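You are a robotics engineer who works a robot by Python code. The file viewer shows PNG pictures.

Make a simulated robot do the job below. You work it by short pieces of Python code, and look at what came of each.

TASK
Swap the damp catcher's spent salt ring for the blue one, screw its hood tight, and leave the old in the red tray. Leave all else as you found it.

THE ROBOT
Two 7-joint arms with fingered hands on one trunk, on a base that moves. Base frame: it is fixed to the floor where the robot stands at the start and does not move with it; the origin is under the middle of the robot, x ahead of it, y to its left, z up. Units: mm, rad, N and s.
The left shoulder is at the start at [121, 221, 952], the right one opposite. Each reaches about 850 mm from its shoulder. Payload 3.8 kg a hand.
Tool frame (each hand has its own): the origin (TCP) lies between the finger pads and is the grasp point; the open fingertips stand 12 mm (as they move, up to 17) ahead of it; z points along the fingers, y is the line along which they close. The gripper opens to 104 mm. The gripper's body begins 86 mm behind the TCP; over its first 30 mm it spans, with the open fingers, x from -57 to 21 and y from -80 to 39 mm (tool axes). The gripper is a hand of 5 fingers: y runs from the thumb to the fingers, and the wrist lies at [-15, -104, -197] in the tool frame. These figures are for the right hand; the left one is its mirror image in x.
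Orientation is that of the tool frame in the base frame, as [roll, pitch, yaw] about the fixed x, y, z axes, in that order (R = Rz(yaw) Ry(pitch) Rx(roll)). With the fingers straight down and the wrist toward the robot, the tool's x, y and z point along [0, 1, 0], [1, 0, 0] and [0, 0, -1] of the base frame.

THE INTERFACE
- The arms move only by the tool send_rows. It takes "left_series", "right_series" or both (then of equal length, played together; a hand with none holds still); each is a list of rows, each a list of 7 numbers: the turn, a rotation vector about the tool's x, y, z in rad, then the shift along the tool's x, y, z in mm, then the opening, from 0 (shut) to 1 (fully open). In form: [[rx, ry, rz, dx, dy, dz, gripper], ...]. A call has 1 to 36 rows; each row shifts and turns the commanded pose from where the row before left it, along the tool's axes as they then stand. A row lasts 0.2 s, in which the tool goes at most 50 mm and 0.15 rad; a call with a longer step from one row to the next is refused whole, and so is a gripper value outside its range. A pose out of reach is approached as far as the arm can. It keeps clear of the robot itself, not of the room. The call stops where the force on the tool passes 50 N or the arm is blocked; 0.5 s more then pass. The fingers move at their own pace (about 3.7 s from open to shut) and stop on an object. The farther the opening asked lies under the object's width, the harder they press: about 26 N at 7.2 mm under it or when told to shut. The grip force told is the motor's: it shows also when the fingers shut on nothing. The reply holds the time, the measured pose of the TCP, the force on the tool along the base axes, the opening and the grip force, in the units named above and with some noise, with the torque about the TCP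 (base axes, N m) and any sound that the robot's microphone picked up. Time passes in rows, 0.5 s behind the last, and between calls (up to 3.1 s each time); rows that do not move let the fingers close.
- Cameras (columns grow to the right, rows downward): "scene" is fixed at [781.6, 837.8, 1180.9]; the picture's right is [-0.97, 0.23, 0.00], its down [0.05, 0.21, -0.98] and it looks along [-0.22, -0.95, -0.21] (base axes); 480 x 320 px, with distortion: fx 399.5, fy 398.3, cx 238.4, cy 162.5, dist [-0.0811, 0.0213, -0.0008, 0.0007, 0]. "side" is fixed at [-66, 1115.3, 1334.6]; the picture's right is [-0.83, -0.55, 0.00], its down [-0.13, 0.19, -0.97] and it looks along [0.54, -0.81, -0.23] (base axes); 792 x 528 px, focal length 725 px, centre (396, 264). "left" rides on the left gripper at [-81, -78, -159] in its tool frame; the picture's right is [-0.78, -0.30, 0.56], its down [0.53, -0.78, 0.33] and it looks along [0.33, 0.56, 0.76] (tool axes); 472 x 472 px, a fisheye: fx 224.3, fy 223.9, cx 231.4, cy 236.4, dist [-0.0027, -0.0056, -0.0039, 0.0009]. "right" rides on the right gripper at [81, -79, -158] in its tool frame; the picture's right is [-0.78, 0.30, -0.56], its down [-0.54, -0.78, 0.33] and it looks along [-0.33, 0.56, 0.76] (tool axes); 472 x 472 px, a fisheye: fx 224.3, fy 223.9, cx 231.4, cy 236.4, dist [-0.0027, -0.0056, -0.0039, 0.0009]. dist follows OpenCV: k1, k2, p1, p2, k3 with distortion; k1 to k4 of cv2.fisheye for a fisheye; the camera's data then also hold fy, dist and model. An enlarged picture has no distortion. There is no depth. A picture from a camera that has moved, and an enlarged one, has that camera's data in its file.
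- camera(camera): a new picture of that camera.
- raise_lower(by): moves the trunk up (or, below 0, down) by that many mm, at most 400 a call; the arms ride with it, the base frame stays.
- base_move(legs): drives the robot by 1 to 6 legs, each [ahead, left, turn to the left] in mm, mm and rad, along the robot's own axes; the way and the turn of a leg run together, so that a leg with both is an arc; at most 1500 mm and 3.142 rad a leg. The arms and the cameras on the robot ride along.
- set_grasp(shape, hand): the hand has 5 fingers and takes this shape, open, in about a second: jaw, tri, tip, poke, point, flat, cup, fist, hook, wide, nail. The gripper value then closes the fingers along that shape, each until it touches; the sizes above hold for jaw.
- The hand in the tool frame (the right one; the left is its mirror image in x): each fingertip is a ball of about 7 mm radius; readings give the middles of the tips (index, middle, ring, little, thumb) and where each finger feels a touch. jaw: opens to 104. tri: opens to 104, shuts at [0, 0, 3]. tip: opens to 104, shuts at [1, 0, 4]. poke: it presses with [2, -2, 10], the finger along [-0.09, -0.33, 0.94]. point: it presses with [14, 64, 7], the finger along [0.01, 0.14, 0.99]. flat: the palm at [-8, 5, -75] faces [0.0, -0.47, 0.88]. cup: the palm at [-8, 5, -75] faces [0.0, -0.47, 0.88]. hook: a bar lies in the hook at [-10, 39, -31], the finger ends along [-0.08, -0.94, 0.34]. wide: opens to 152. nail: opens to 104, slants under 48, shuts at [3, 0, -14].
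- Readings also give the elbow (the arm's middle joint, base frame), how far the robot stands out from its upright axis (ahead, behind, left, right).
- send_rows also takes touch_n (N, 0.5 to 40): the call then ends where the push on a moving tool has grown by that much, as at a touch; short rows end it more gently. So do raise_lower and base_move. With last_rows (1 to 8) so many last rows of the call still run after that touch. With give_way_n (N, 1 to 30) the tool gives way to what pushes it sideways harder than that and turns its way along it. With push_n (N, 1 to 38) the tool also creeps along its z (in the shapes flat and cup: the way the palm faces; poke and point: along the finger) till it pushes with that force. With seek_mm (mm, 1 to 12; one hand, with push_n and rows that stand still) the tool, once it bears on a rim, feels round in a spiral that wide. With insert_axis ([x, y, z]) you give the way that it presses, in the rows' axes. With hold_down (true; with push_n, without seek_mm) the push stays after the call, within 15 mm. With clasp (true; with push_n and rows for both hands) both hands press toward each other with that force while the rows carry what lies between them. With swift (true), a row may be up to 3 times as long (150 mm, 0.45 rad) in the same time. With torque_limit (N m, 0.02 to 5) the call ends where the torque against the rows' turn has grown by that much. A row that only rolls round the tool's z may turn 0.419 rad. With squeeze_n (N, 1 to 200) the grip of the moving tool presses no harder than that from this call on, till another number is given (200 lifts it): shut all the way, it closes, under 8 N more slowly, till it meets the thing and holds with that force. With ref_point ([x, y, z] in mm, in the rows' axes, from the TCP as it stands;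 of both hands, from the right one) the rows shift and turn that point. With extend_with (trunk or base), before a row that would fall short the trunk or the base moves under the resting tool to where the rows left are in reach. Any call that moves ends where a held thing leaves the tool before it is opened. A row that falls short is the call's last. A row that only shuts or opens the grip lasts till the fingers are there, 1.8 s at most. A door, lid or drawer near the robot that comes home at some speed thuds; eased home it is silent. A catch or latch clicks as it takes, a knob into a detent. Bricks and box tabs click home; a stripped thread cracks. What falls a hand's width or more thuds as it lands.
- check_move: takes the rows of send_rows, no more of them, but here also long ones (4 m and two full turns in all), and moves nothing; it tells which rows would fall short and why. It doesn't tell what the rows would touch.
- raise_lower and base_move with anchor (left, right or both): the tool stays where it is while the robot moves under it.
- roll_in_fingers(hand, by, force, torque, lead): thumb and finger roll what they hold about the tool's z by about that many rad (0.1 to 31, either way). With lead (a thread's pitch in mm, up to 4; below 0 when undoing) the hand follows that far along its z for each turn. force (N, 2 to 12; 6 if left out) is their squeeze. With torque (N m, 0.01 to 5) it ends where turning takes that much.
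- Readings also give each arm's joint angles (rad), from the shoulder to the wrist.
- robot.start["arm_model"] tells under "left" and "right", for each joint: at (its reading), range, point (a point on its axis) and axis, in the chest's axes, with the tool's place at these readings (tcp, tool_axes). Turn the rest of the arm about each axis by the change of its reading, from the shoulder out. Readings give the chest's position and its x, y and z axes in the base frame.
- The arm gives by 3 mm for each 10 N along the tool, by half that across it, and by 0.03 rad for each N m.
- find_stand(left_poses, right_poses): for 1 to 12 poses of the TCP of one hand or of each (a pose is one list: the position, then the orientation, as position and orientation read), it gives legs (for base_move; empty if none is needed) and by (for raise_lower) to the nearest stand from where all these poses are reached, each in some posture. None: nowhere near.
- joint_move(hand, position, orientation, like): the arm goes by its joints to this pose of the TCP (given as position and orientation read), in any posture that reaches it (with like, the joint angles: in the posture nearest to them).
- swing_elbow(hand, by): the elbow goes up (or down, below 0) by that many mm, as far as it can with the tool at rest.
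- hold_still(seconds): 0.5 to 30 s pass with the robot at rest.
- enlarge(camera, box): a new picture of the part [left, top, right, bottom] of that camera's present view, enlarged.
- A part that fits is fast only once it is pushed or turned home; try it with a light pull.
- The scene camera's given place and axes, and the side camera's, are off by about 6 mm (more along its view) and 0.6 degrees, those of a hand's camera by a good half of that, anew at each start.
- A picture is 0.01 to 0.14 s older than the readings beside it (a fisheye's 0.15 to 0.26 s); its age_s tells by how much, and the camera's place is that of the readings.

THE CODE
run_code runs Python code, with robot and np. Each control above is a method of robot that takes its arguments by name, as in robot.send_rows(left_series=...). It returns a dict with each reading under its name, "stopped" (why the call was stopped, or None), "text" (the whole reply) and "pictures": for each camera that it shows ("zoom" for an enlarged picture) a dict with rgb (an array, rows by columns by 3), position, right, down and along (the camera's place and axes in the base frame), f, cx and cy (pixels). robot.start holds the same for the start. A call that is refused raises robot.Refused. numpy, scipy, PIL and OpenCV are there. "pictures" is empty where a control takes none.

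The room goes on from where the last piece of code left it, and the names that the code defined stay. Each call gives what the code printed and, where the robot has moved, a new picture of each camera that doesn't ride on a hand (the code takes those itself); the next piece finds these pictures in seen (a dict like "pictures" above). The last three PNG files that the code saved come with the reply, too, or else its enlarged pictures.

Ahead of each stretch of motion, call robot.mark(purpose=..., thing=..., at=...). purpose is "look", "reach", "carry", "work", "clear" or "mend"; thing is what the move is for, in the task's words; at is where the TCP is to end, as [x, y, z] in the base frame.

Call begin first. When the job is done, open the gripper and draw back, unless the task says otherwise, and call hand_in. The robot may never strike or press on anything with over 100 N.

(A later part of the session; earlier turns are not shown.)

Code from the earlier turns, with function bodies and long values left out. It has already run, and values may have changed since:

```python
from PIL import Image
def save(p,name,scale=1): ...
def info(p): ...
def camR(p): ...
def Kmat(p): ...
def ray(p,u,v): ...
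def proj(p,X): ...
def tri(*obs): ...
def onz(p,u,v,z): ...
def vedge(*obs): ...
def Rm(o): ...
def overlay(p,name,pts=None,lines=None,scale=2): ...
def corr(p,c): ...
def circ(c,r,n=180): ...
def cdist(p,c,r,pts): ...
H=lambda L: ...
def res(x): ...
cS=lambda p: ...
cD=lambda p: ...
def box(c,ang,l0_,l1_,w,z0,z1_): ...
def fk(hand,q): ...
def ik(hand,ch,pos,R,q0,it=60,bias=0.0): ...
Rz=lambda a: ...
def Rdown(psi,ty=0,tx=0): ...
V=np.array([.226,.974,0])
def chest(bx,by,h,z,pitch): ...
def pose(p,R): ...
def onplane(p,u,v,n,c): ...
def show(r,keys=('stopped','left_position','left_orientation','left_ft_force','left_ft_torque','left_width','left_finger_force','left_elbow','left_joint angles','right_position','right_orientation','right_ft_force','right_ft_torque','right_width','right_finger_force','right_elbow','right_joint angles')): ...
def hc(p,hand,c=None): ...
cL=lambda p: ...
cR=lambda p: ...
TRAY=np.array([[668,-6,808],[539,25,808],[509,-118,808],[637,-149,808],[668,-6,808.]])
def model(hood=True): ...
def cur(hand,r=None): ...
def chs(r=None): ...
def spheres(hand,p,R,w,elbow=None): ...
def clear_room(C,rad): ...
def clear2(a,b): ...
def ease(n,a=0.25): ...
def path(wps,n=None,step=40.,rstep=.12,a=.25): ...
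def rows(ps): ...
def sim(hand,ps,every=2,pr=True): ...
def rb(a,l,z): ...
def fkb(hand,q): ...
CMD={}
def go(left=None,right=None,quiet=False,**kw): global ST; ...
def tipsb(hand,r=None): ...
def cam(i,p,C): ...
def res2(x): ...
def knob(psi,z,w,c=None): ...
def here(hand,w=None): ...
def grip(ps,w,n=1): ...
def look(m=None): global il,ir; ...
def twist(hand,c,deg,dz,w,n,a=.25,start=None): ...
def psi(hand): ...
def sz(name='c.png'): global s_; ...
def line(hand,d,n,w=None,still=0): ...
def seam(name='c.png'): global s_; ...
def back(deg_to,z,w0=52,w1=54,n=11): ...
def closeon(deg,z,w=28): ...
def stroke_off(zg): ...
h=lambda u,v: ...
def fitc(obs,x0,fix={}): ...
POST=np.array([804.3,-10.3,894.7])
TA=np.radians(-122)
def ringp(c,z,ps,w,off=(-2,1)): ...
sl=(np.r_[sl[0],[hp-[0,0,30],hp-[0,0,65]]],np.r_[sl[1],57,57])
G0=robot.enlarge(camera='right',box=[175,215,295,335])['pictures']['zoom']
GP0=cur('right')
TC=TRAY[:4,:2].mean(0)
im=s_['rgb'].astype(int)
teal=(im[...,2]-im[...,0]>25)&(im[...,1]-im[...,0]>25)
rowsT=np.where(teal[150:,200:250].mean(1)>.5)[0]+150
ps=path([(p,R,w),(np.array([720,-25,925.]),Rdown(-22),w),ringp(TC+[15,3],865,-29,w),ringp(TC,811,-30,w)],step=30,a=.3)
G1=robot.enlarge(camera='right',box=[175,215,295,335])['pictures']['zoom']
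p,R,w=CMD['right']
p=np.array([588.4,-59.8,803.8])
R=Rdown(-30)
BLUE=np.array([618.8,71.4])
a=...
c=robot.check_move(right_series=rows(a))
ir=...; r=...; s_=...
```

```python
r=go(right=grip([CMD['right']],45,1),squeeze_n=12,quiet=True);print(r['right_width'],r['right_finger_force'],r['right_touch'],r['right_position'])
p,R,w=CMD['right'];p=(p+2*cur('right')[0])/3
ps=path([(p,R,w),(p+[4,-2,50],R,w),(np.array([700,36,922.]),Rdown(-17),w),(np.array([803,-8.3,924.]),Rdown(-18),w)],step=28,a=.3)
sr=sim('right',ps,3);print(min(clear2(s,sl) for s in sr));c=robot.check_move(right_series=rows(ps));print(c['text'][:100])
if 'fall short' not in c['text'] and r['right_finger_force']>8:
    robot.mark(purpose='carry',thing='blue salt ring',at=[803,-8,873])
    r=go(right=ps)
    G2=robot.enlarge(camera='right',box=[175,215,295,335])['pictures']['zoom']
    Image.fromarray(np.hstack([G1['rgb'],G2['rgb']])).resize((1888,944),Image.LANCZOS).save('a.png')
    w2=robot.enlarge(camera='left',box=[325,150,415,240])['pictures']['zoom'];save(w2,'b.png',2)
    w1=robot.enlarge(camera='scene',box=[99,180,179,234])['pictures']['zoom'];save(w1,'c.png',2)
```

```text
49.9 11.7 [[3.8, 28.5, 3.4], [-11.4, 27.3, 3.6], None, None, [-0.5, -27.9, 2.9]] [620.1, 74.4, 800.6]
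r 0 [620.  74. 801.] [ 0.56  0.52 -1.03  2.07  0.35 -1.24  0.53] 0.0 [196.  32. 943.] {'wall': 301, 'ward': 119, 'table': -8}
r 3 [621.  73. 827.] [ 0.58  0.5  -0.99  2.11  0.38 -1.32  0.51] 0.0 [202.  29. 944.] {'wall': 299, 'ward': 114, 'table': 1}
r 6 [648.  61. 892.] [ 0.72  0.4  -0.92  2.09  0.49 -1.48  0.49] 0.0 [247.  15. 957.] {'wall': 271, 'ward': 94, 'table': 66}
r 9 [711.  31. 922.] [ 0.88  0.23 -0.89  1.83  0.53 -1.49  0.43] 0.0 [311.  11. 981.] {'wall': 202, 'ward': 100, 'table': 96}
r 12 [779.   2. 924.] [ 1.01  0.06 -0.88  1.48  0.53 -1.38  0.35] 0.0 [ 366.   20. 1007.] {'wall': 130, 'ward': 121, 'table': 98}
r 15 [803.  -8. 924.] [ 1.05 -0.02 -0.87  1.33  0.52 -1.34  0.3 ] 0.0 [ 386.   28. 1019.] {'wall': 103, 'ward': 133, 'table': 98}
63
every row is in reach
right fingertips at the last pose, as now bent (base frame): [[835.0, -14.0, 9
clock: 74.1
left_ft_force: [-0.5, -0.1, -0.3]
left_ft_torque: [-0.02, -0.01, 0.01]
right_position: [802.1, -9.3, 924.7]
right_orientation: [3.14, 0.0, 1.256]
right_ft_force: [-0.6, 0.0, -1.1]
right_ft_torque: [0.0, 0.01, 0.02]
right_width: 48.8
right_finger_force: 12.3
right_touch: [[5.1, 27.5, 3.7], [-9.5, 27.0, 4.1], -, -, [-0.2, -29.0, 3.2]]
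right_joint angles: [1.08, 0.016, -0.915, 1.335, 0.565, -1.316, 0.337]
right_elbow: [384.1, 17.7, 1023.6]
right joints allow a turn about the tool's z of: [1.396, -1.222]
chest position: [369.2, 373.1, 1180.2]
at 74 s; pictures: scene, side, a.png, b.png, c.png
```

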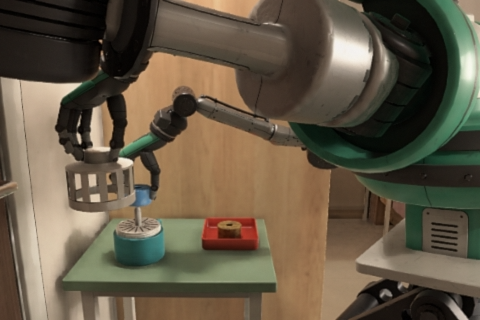

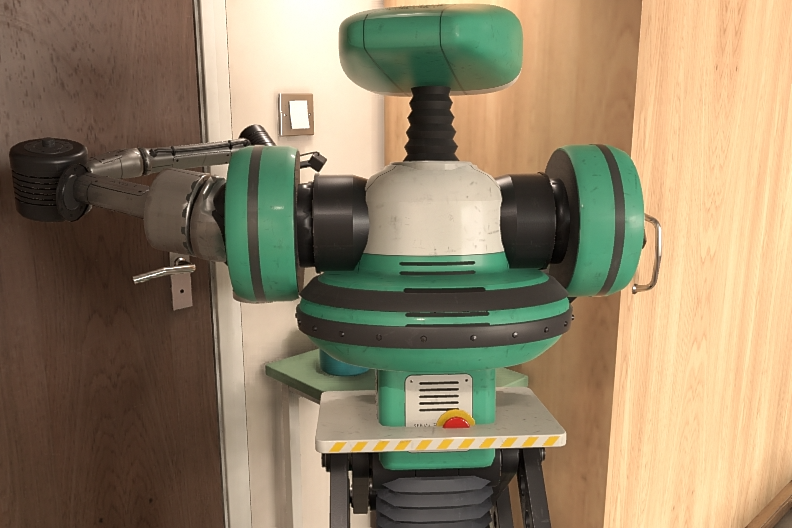

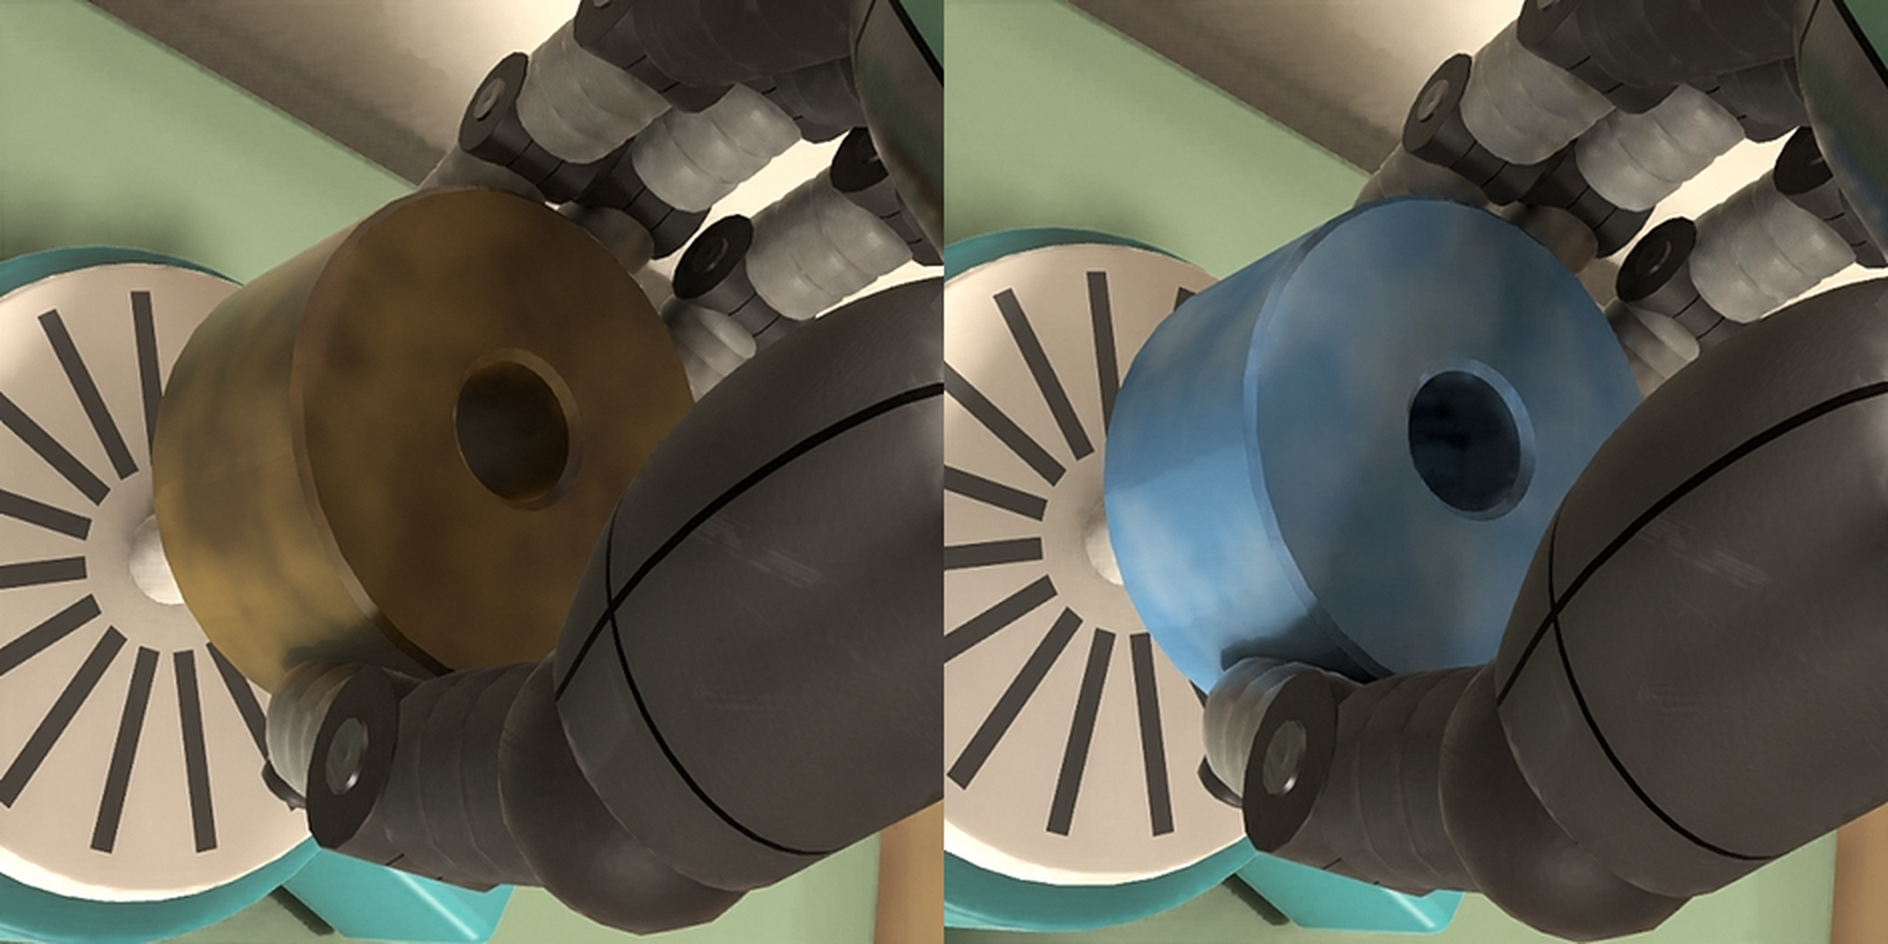

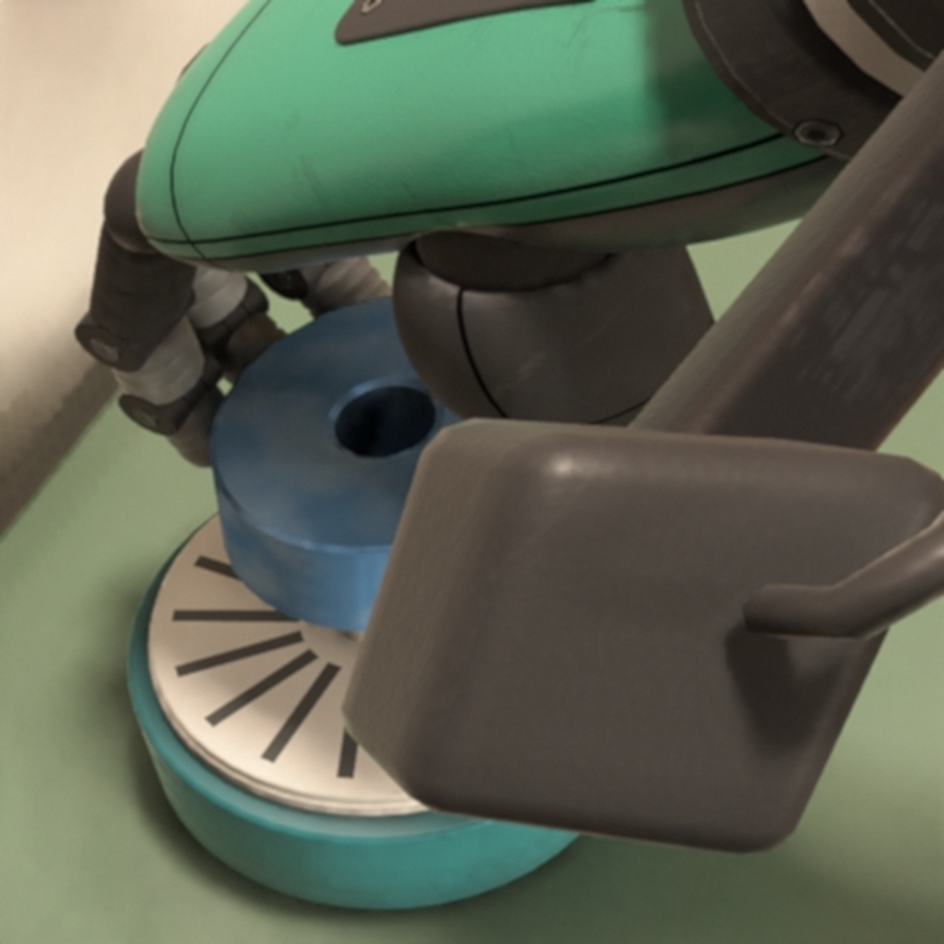

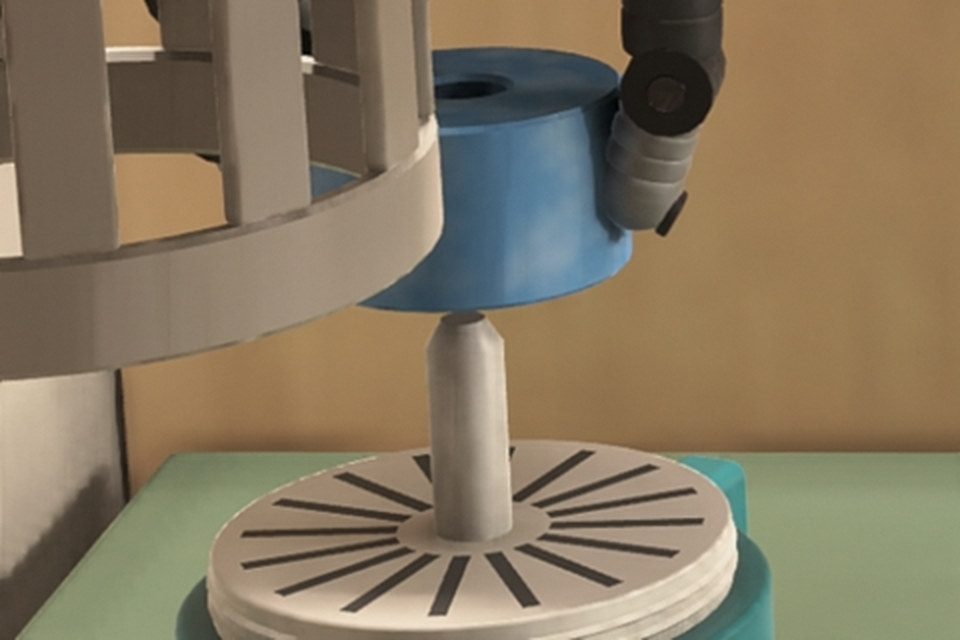

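```python
rc,e=tri((cR(G2),*h(529,439)),(cL(w2),*h(385,417)),(cS(w1),*h(459,88)));print(rc,e)
a_=onz(cR(G2),*h(529,439),cur('right')[0][2]+13.2);b_=onz(cR(G2),*h(178,545),853.7);print(a_,b_,b_-a_)
print('old',onz(cR(G0),*h(520,421),GP0[0][2]+14),onz(cR(G0),*h(558,403),894.7))
print('left',onz(cL(w2),*h(385,417),937.7),'scene',onplane(cS(w1),*h(459,88),V,POST@V),onplane(cS(w1),*h(463,318),V,POST@V))
```

```text
[801.9 -10.4 938.6] [0.5, 1.0, 1.0]
[802.1 -10.3 937.9] [802.8  -7.  853.7] [  0.7   3.3 -84.2]
old [802.8  -9.6 886.6] [802.8  -8.7 894.7]
left [801.1 -11.3 937.7] scene [803. -10. 939.] [804. -10. 895.]
at 74 s; pictures: none, as the robot has not moved
```

```python
p,R,w=CMD['right'];d=np.array([1.2,1.9,0])
r=go(right=[(p,R,w)]+[(p+d-[0,0,z],R,w) for z in(4,9,14,19,24,29,34,39,44,47,49.5,52,54,56,58)],touch_n=4)
w1=robot.enlarge(camera='scene',box=[99,196,179,250])['pictures']['zoom'];save(w1,'c.png',2)
G3=robot.enlarge(camera='right',box=[175,215,295,335])['pictures']['zoom'];save(G3,'b.png',2)
```

```text
clock: 77.3
left_ft_force: [0.0, 0.3, -0.4]
left_ft_torque: [0.0, -0.01, -0.01]
right_position: [802.4, -8.1, 873.7]
right_orientation: [3.14, 0.0, 1.256]
right_ft_force: [0.5, 0.5, -0.3]
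right_ft_torque: [-0.02, -0.09, 0.01]
right_width: 48.8
right_finger_force: 12.0
right_touch: [[4.6, 26.9, 4.7], [-9.8, 26.6, 4.2], -, -, [0.7, -28.6, 2.4]]
right_joint angles: [1.021, 0.026, -0.969, 1.288, 0.536, -1.204, 0.344]
right_elbow: [373.5, 25.8, 1011.1]
right joints allow a turn about the tool's z of: [1.396, -1.047]
chest position: [369.1, 373.1, 1180.2]
stopped in row 14 (right hand): the force on the tool changed by as much as was asked; the commanded pose now lies on the row's line, as far along as the tool got
at 77 s; pictures: scene, side, c.png, b.png
```

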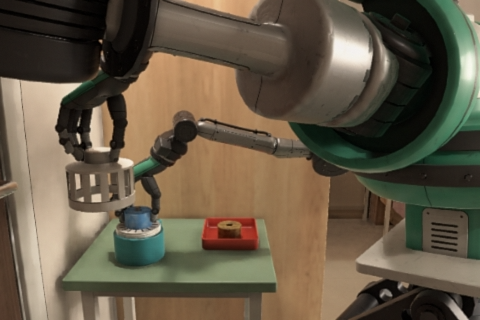

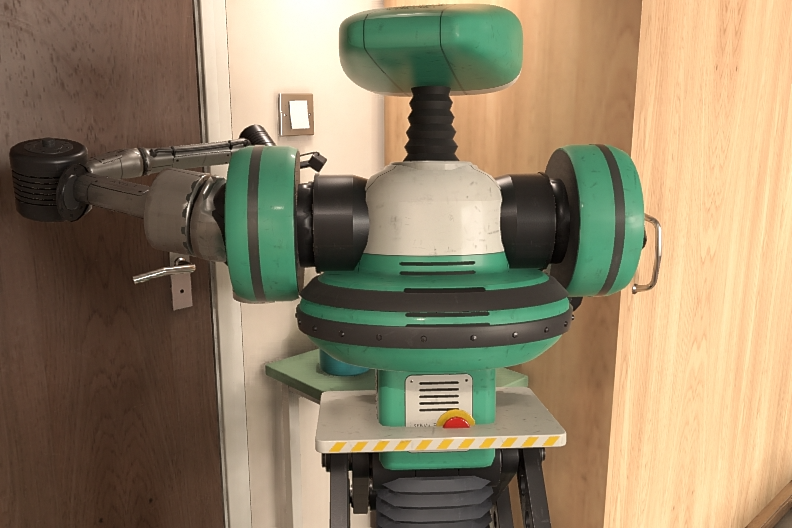

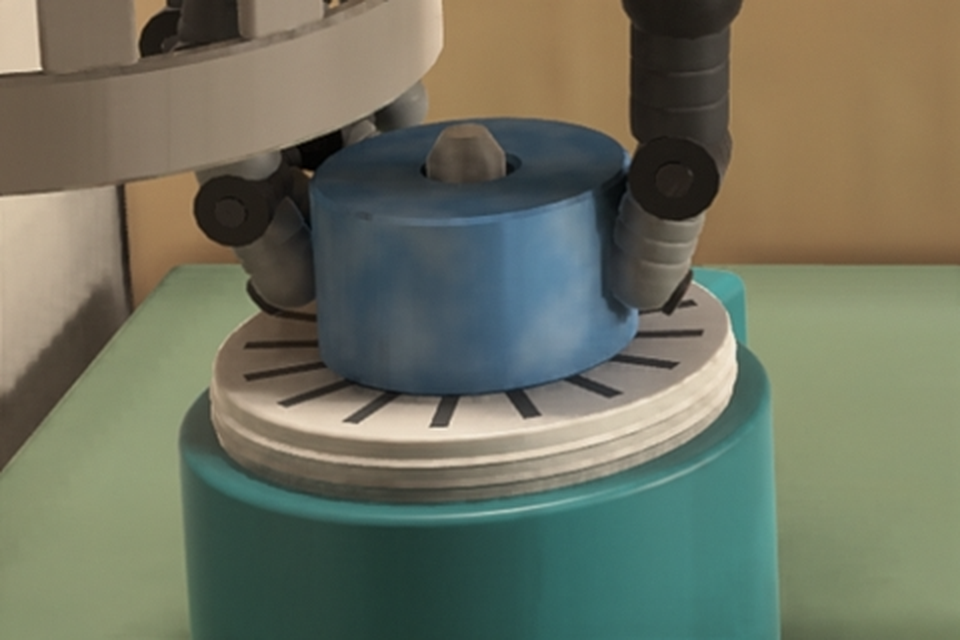

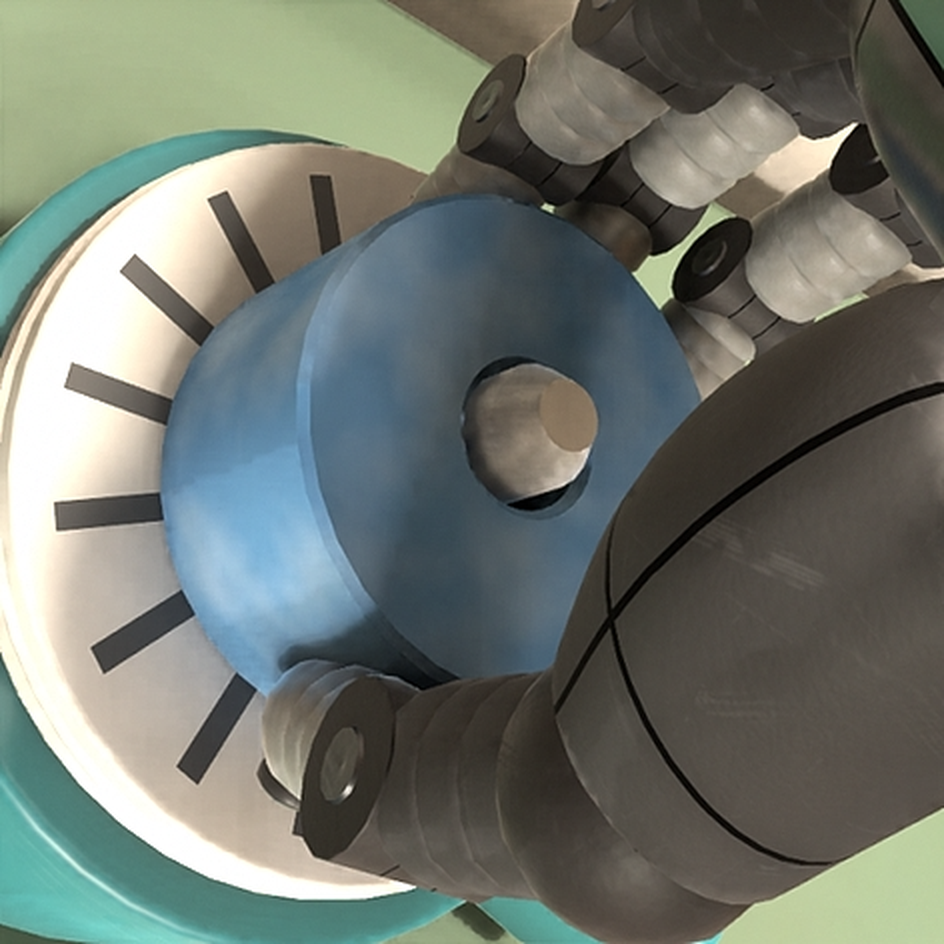

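```python
CAT=np.array([804.0,-10.1]);TAB=np.r_[CAT+77*np.array([np.cos(TA),np.sin(TA)]),813];RT=Rdown(-32,28);TAB=TAB+1.0*RT[:,1]
p=np.array([802.6,-7.8,873.6]);R=Rdown(-18)
robot.mark(purpose='clear',thing='blue salt ring',at=[803,-8,874])
r=go(right=[(p,R,45),(p,R,74)],quiet=True,squeeze_n=200);print(r['right_width'],r['right_position'])
pR=path([(p,R,74),(p+[0,0,24],R,74),(np.array([788,-38,908.]),Rdown(-22,6),74),(TAB+[0,0,62],Rdown(-30,22),48),(TAB,RT,36)],step=20,rstep=.1,a=.25)
pl=(cur('left')[0]+np.array([848.1,174.6,1051.1]))/2;Rl=Rdown(-35);R38=Rdown(38);tg=np.r_[CAT,944]-1.8*R38[:,0]-2.3*R38[:,1]
pL=path([(pl,Rl,28),(tg+[10,60,92],Rdown(15),28),(tg+[0,0,52],R38,28),(tg+[0,0,25],R38,28),(tg,R38,28)],step=24,rstep=.125,a=.3)
pL=[pL[0]]*5+pL;nR=len(pR);pR=pR+[pR[-1]]*2+[(TAB,RT,0)]*(len(pL)-nR-2)
sr=sim('right',pR,pr=False);sl=sim('left',pL,4)
sl=[(np.r_[s[0],[q[0]-[0,0,30],q[0]-[0,0,65]]],np.r_[s[1],57,57]) for s,q in zip(sl,pL)]
print(len(pL),nR,[clear2(a,b) for a,b in zip(sr,sl)])
c=robot.check_move(left_series=rows(pL),right_series=rows(pR));print(c['text'][:200])
if 'fall short' not in c['text'] and min(clear2(a,b) for a,b in zip(sr,sl))>5:
    robot.mark(purpose='carry',thing="damp catcher's hood",at=[float(x) for x in tg])
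    r=go(pL,pR);print(tg,TAB)
    look(model(False));seam()
```

```text
71.7 [802.6, -8.1, 873.3]
l 0 [ 848.  175. 1051.] [ 2.22  1.31 -1.9   2.29  1.18 -1.45  1.29] 0.0 [ 845.  567. 1220.] {'wall': 77, 'ward': 371, 'table': 235}
l 4 [ 848.  175. 1051.] [ 2.05  1.32 -1.72  2.29  1.16 -1.48  1.28] 0.0 [ 847.  565. 1208.] {'wall': 77, 'ward': 371, 'table': 235}
l 8 [ 844.  161. 1051.] [ 1.9   1.24 -1.56  2.25  1.12 -1.59  1.39] 0.0 [ 855.  538. 1203.] {'wall': 80, 'ward': 347, 'table': 231}
l 12 [ 826.  103. 1046.] [ 1.76  0.86 -1.46  2.01  1.06 -1.91  1.82] 0.0 [ 858.  427. 1197.] {'wall': 78, 'ward': 249, 'table': 220}
l 16 [ 811.   33. 1032.] [ 1.87  0.46 -1.67  1.54  1.25 -2.    2.24] 0.0 [ 815.  321. 1225.] {'wall': 97, 'ward': 153, 'table': 206}
l 20 [803. -13. 976.] [ 1.76  0.2  -1.72  1.11  1.29 -2.    2.42] 0.0 [ 767.  258. 1196.] {'wall': 113, 'ward': 105, 'table': 150}
l 24 [803. -13. 944.] [ 1.65  0.2  -1.63  1.1   1.16 -2.01  2.42] 0.0 [ 768.  258. 1165.] {'wall': 113, 'ward': 105, 'table': 118}
25 14 [46, 46, 48, 53, 75, 100, 123, 141, 153, 149, 140, 126, 112, 97, 82, 69, 57, 47, 40, 40, 40, 34, 30, 27, 26]
every row is in reach
left fingertips at the last pose, as now bent (base frame): [[830.0, 1.0, 940.0], [820.0, 14.0, 940.0], [805.0, 21.0, 944.0], [796.0, 35.0, 956.0], [785.0, -28.0, 941.0]]
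right f
clock: 84.4
left_position: [804.8, -11.5, 945.2]
left_orientation: [3.139, 0.001, 2.239]
left_ft_force: [0.1, 0.7, -0.2]
left_ft_torque: [-0.01, 0.01, -0.02]
left_width: 34.1
left_finger_force: 22.0
left_touch: [[-4.9, 24.0, 5.1], [9.8, 22.9, 4.9], -, -, [-0.6, -19.5, 3.4]]
left_joint angles: [1.894, 0.136, -2.051, 1.107, 1.569, -1.791, 2.468]
left_elbow: [756.1, 251.5, 1224.3]
right_position: [765.1, -79.4, 812.0]
right_orientation: [3.135, -0.487, 1.013]
right_ft_force: [-0.4, -1.1, -0.4]
right_ft_torque: [-0.01, -0.05, -0.08]
right_width: 4.6
right_finger_force: 26.1
right_touch: [[6.3, 5.1, 5.5], [-10.3, 6.5, 3.7], -, -, [0.1, -9.7, 2.9]]
right_joint angles: [0.817, 0.141, -0.663, 1.162, 0.845, -0.956, 0.239]
right_elbow: [322.5, 28.3, 969.9]
left joints allow a turn about the tool's z of: [4.014, -0.698]
right joints allow a turn about the tool's z of: [1.047, -0.873]
chest position: [369.0, 372.8, 1180.2]
[803.296 -12.934 944.   ] [764.044 -75.93  813.   ]
at 84 s; pictures: scene, side, a.png, b.png, c.png
```

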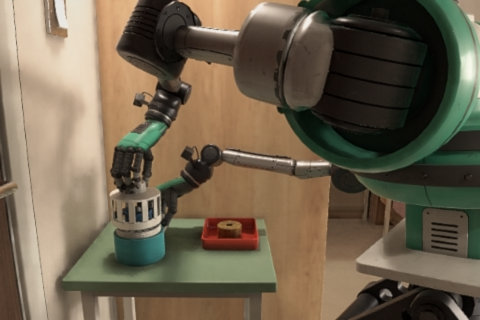

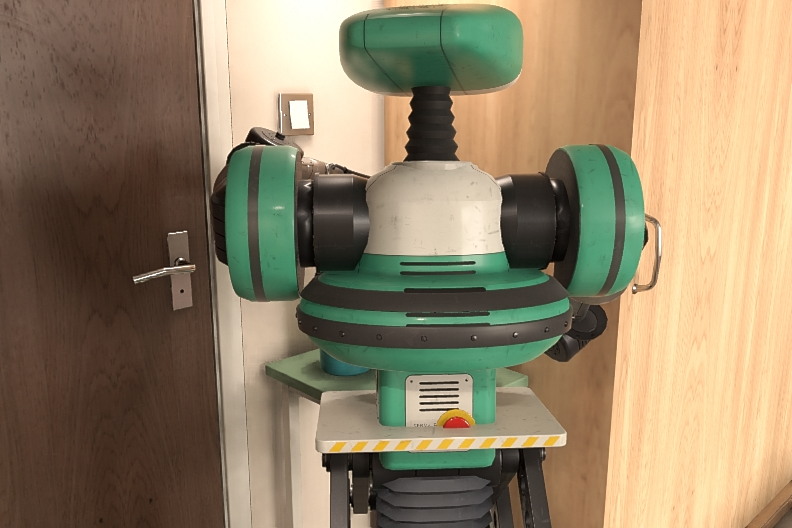

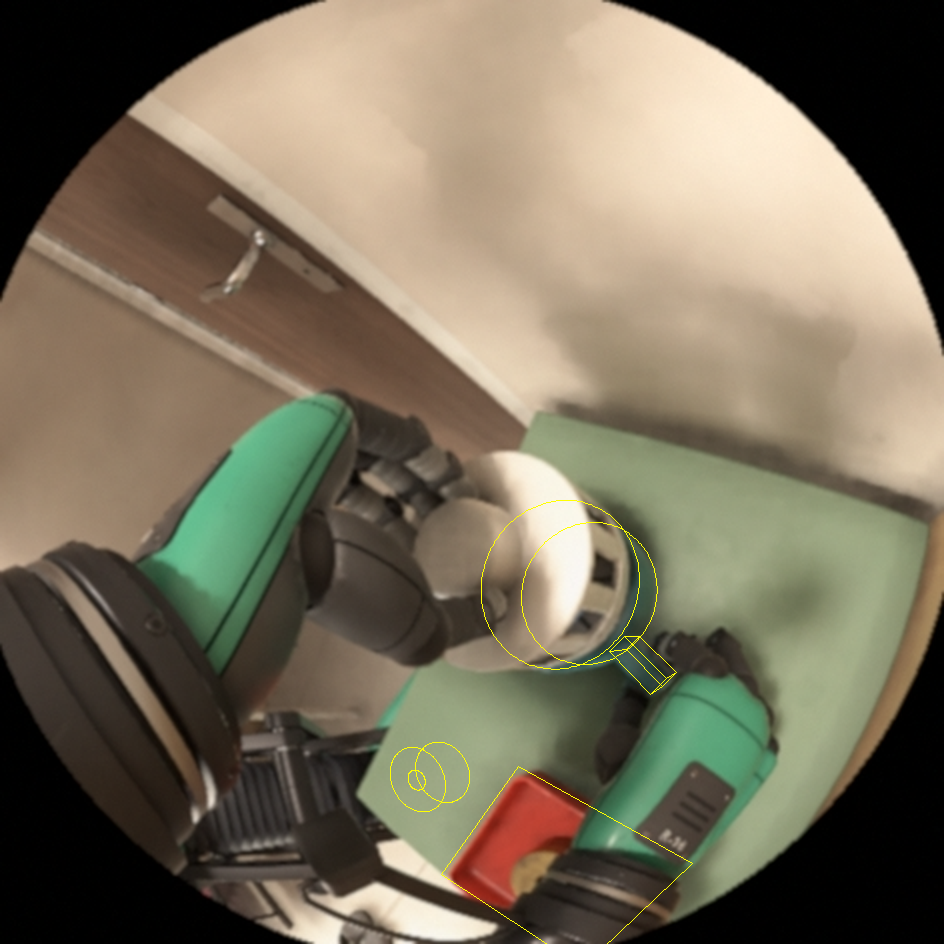

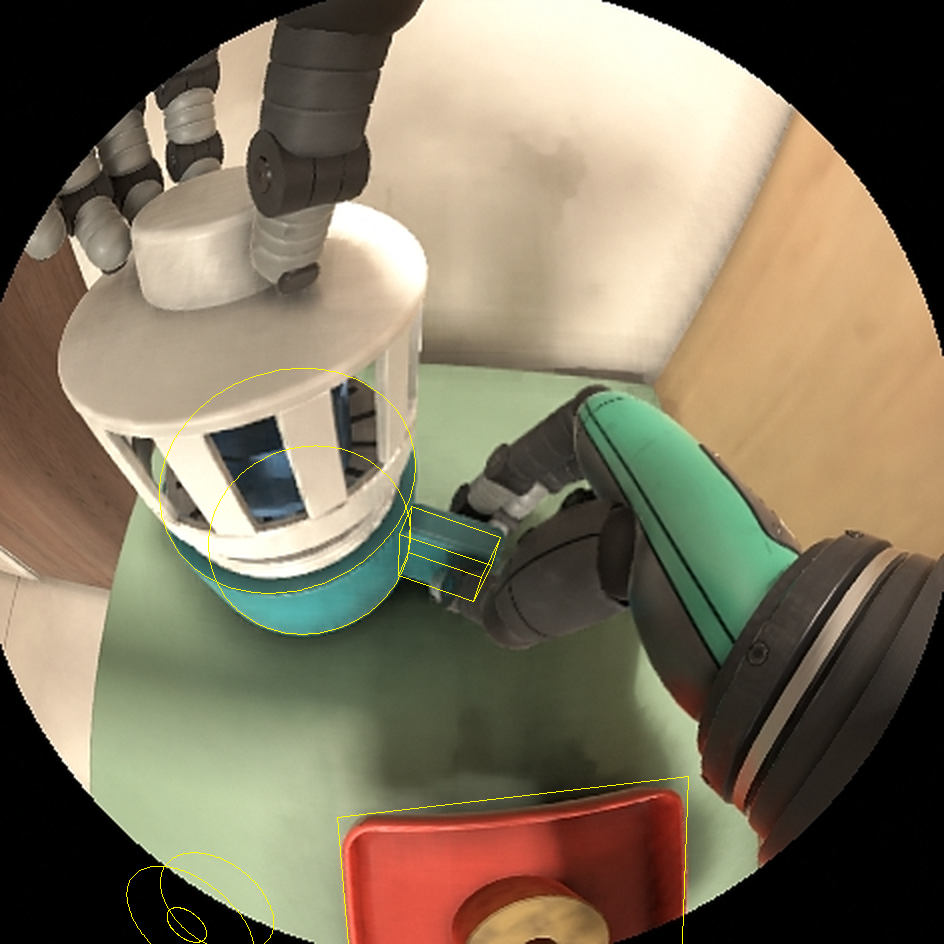

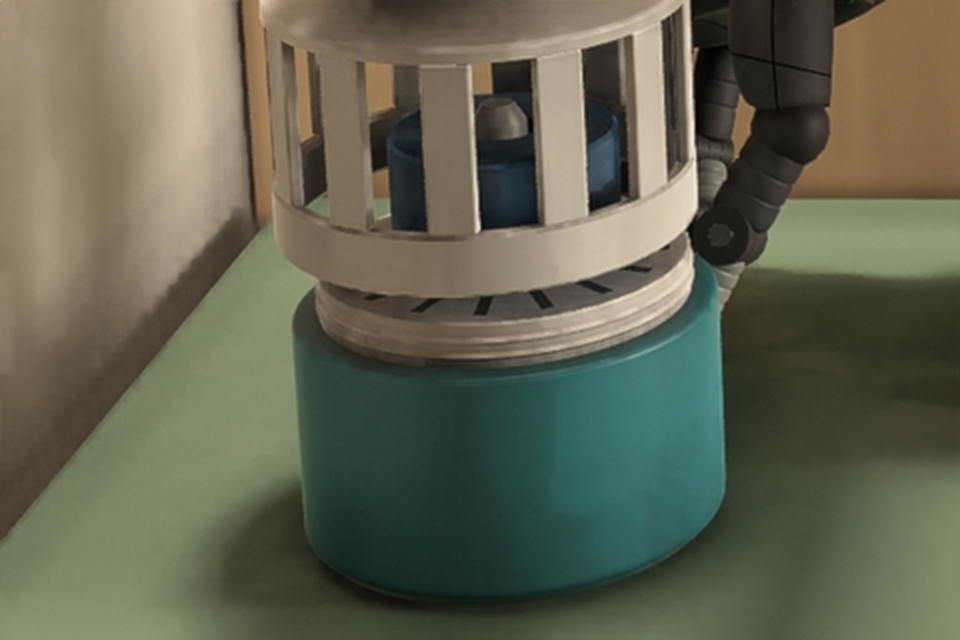

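```python
v1=robot.enlarge(camera='scene',box=[96,185,182,262])['pictures']['zoom'];save(v1,'a.png',2)
v3=robot.enlarge(camera='right',box=[28,95,228,320])['pictures']['zoom'];save(v3,'b.png',2)
v2=robot.enlarge(camera='left',box=[205,215,335,345])['pictures']['zoom'];save(v2,'c.png',2)
```

```text
at 84 s; pictures: a.png, b.png, c.png
```

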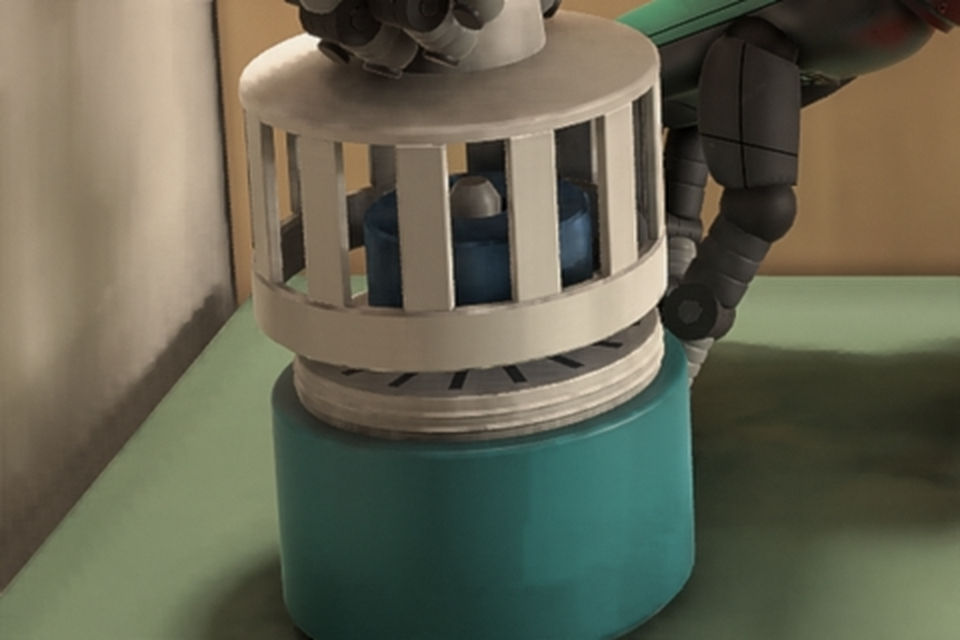

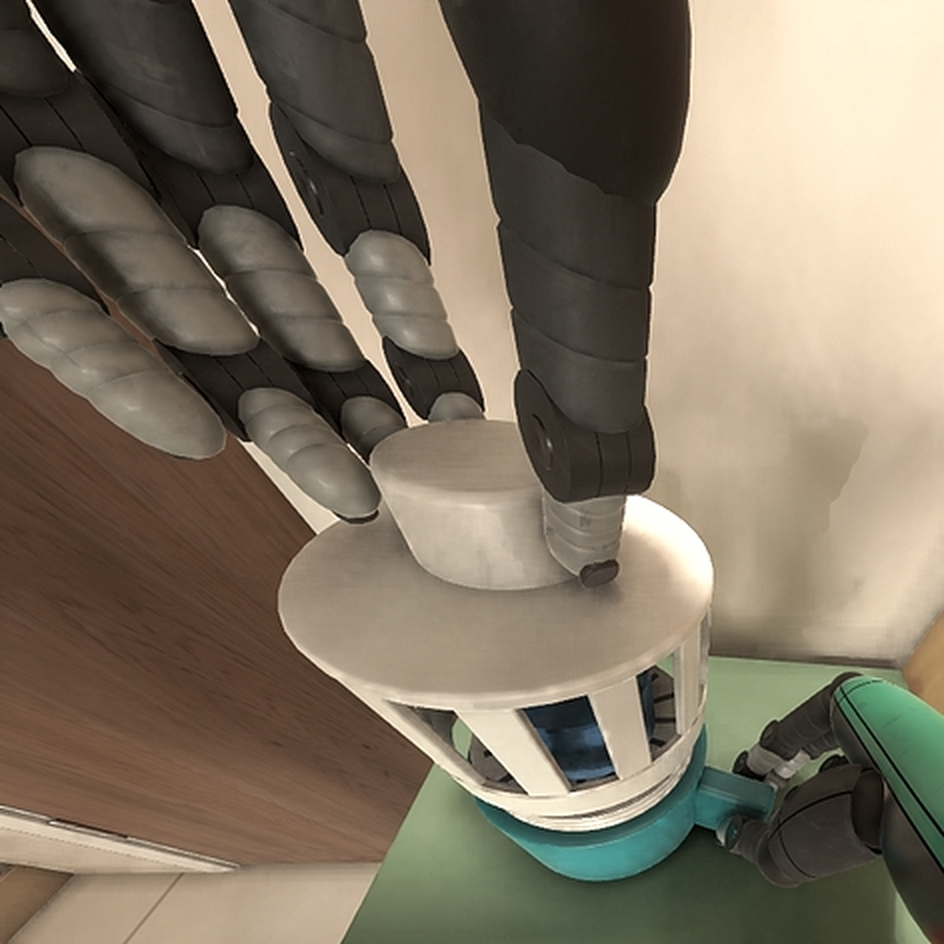

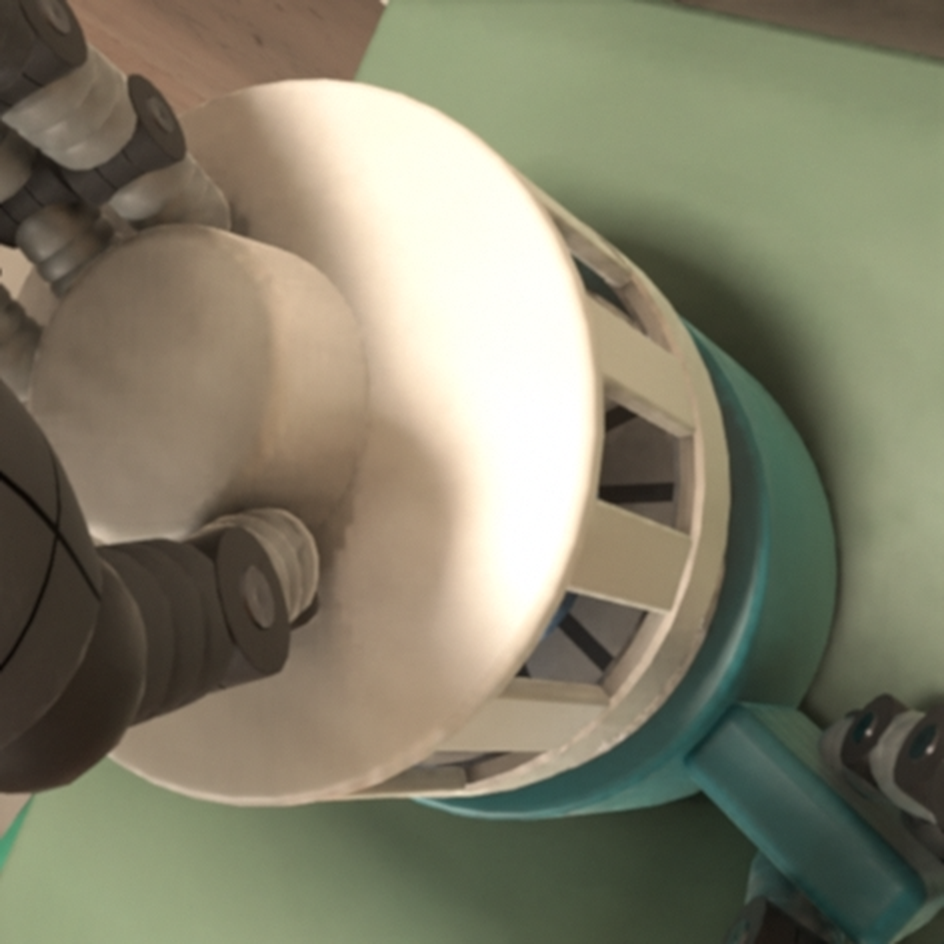

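```python
top=[(cS(v1),[(239,92),(450,143),(660,60),(560,13)]),(cR(v3),[(278,600),(460,708),(714,580),(600,683),(330,675),(660,505)]),(cL(v2),[(320,79),(500,158),(604,400),(520,675),(270,805),(120,775)])]
hb=[(cS(v1),[(255,315),(450,372),(667,288),(340,363),(580,350)]),(cL(v2),[(729,490),(700,655),(600,755),(480,797),(700,360)])]
tt=[(cS(v1),[(272,405),(480,460),(689,375),(360,452),(600,440)]),(cL(v2),[(770,530),(735,670),(520,818),(640,785),(740,400)]),(cR(v3),[(570,850),(660,815),(500,828),(705,745)])]
tb=[(cS(s_),[(303,530),(510,600),(726,490)]),(cL(v2),[(837,570),(812,690),(800,435)]),(cR(v3),[(598,882),(670,852),(545,866)])]
for n_,o,z,rr in(('top',top,927,53.3),('hood bottom',hb,865,53.8),('tank top',tt,841,54),('tank bottom',tb,783,54.5)):
    print(n_,fitc(o,[805,-10,z,rr],{3:rr}),fitc([o[0],[x for x in o if x[0]['f']==v2['f']][0]],[805,-10,z,rr],{3:rr}))
```

```text
top (array([805.85, -10.12, 926.23,  53.3 ]), np.float64(3.18)) (array([805.31,  -9.08, 924.94,  53.34]), np.float64(2.14))
hood bottom (array([805.58,  -9.88, 864.01,  53.8 ]), np.float64(2.09)) (array([805.58,  -9.88, 864.01,  53.8 ]), np.float64(2.09))
tank top (array([802.76, -10.26, 839.49,  54.  ]), np.float64(2.44)) (array([802.06, -10.21, 839.24,  54.03]), np.float64(1.9))
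tank bottom (array([803.3 ,  -9.97, 782.51,  54.51]), np.float64(1.83)) (array([803.26, -10.13, 782.45,  54.5 ]), np.float64(1.59))
at 84 s; pictures: none, as the robot has not moved
```

```python
p,R,w=CMD['left'];d=np.array([-3.8,-0.3,0])
r=go(left=[(p,R,w)]+[(p+d-[0,0,z],R,w) for z in(2,5,8,10.5,13,15,17,19,21)],touch_n=3.5);seam();look()
```

```text
clock: 86.5
left_position: [800.0, -11.9, 929.9]
left_orientation: [3.137, 0.001, 2.239]
left_ft_force: [0.0, 1.9, -0.7]
left_ft_torque: [0.04, -0.06, 0.03]
left_width: 33.7
left_finger_force: 21.5
left_touch: [[-5.1, 24.0, 5.0], [9.6, 24.1, 5.6], -, -, [0.7, -19.8, 2.8]]
left_joint angles: [1.864, 0.126, -2.051, 1.1, 1.555, -1.778, 2.484]
left_elbow: [752.5, 247.9, 1218.9]
right_ft_force: [-0.5, -2.1, 0.2]
right_ft_torque: [-0.04, -0.06, -0.02]
left joints allow a turn about the tool's z of: [4.014, -0.698]
chest position: [369.1, 372.9, 1180.2]
stopped in row 8 (left hand): the force on the tool changed by as much as was asked; the commanded pose now lies on the row's line, as far along as the tool got
at 87 s; pictures: scene, side, c.png, a.png, b.png
```

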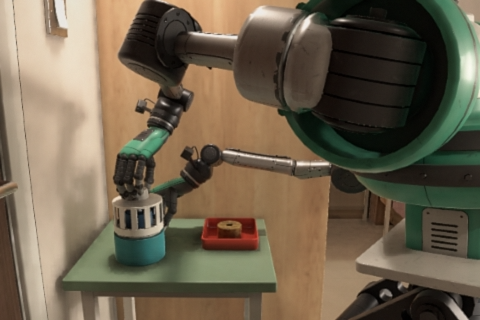

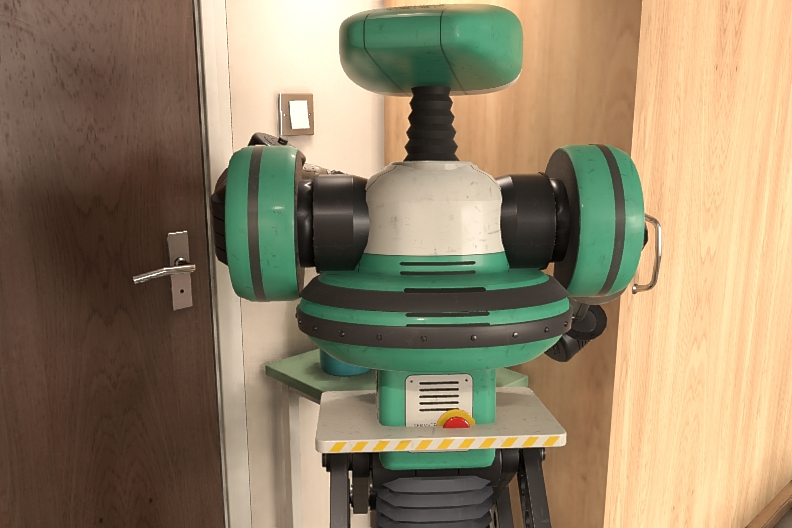

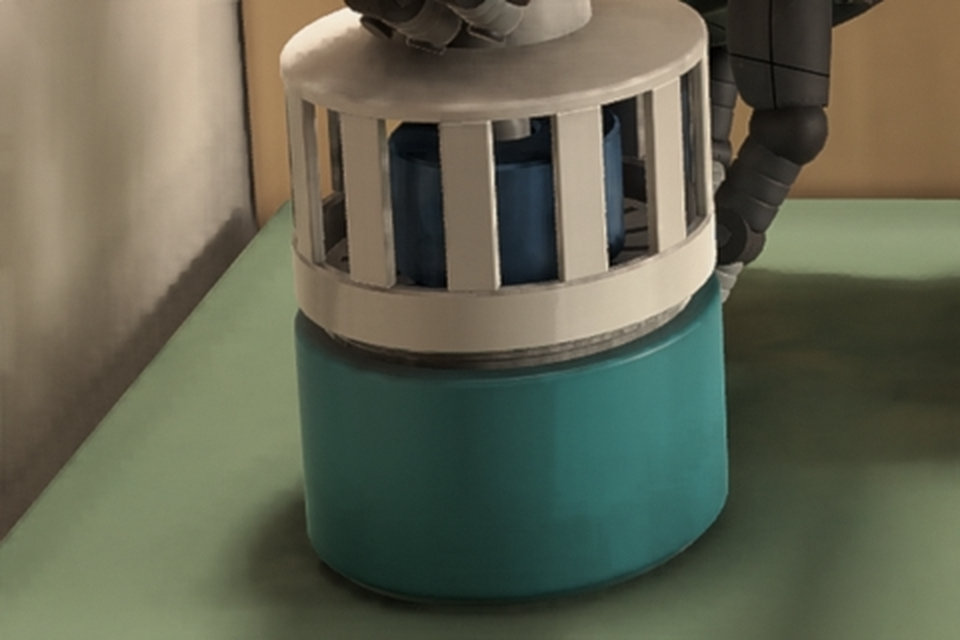

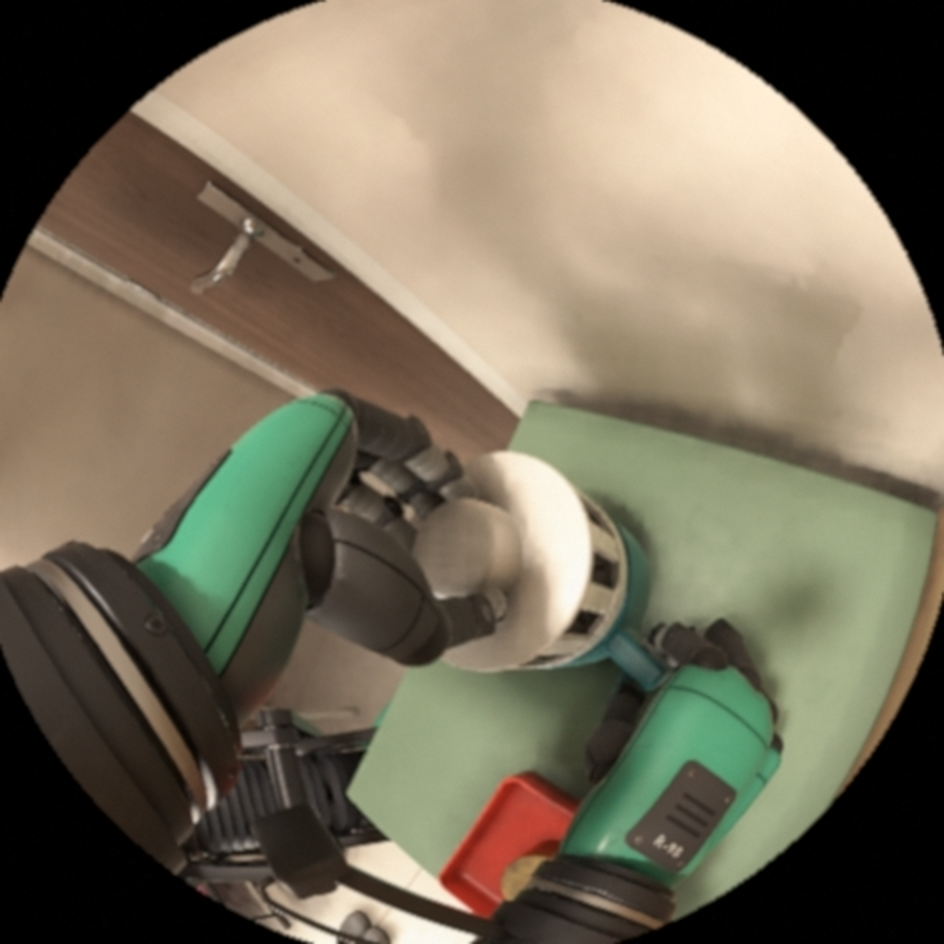

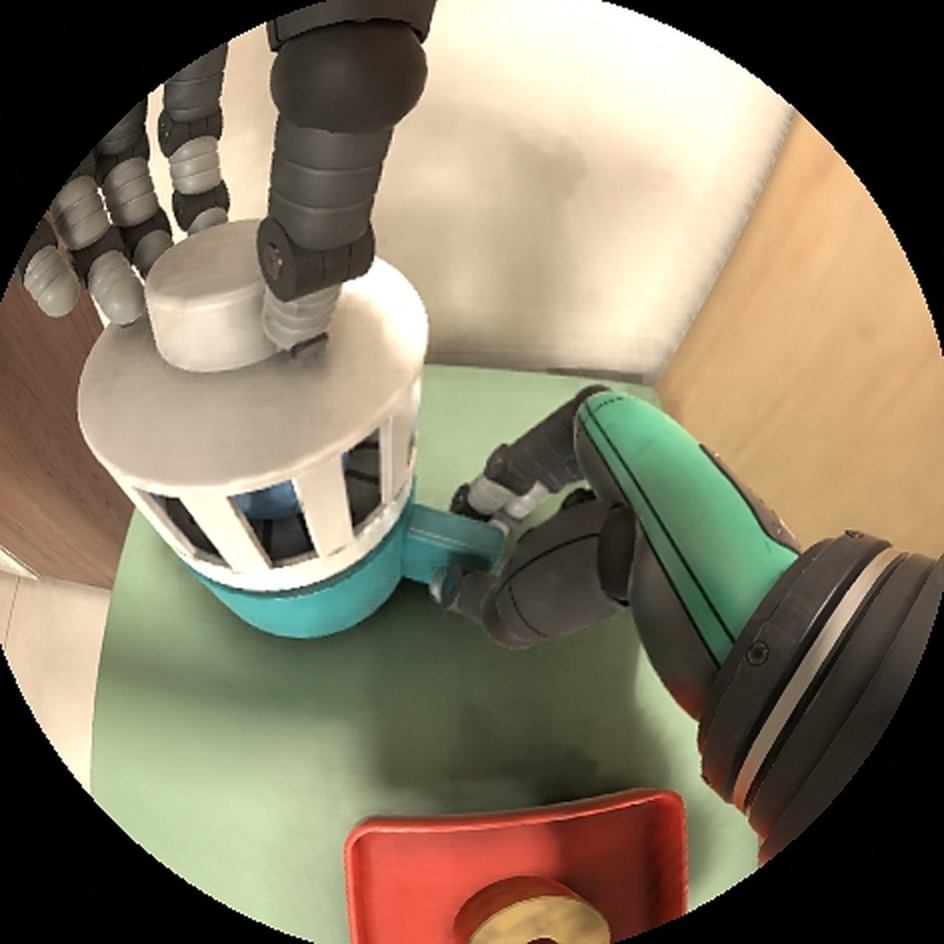

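```python
p,R,_=here('left');AX=(p+1.2*R[:,0]+1.6*R[:,1])[:2]+[0,0.4];print(AX)
robot.mark(purpose='work',thing="damp catcher's hood",at=[801,-9,924])
r=go(twist('left',AX,-178,0,28,18,.3),push_n=4,torque_limit=.5);print(psi('left'));look();seam()
```

```text
[800.512  -9.567]
clock: 90.5
left_position: [802.0, -8.8, 927.1]
left_orientation: [3.132, -0.007, -0.866]
left_ft_force: [1.3, 4.6, 3.5]
left_ft_torque: [0.11, -0.07, 0.02]
left_width: 34.1
left_finger_force: 21.6
left_touch: [[-5.1, 23.0, 5.5], [8.9, 22.0, 4.6], -, -, [-0.8, -21.2, 4.0]]
left_joint angles: [1.648, 0.674, -1.677, 1.264, 2.161, -1.079, -1.105]
left_elbow: [842.1, 372.0, 1165.9]
right_ft_force: [-1.4, -2.8, -0.1]
right_ft_torque: [0.01, -0.04, -0.07]
left joints allow a turn about the tool's z of: [0.873, -3.84]
chest position: [368.9, 373.3, 1180.3]
-139.62199247487143
at 90 s; pictures: scene, side, a.png, b.png, c.png
```

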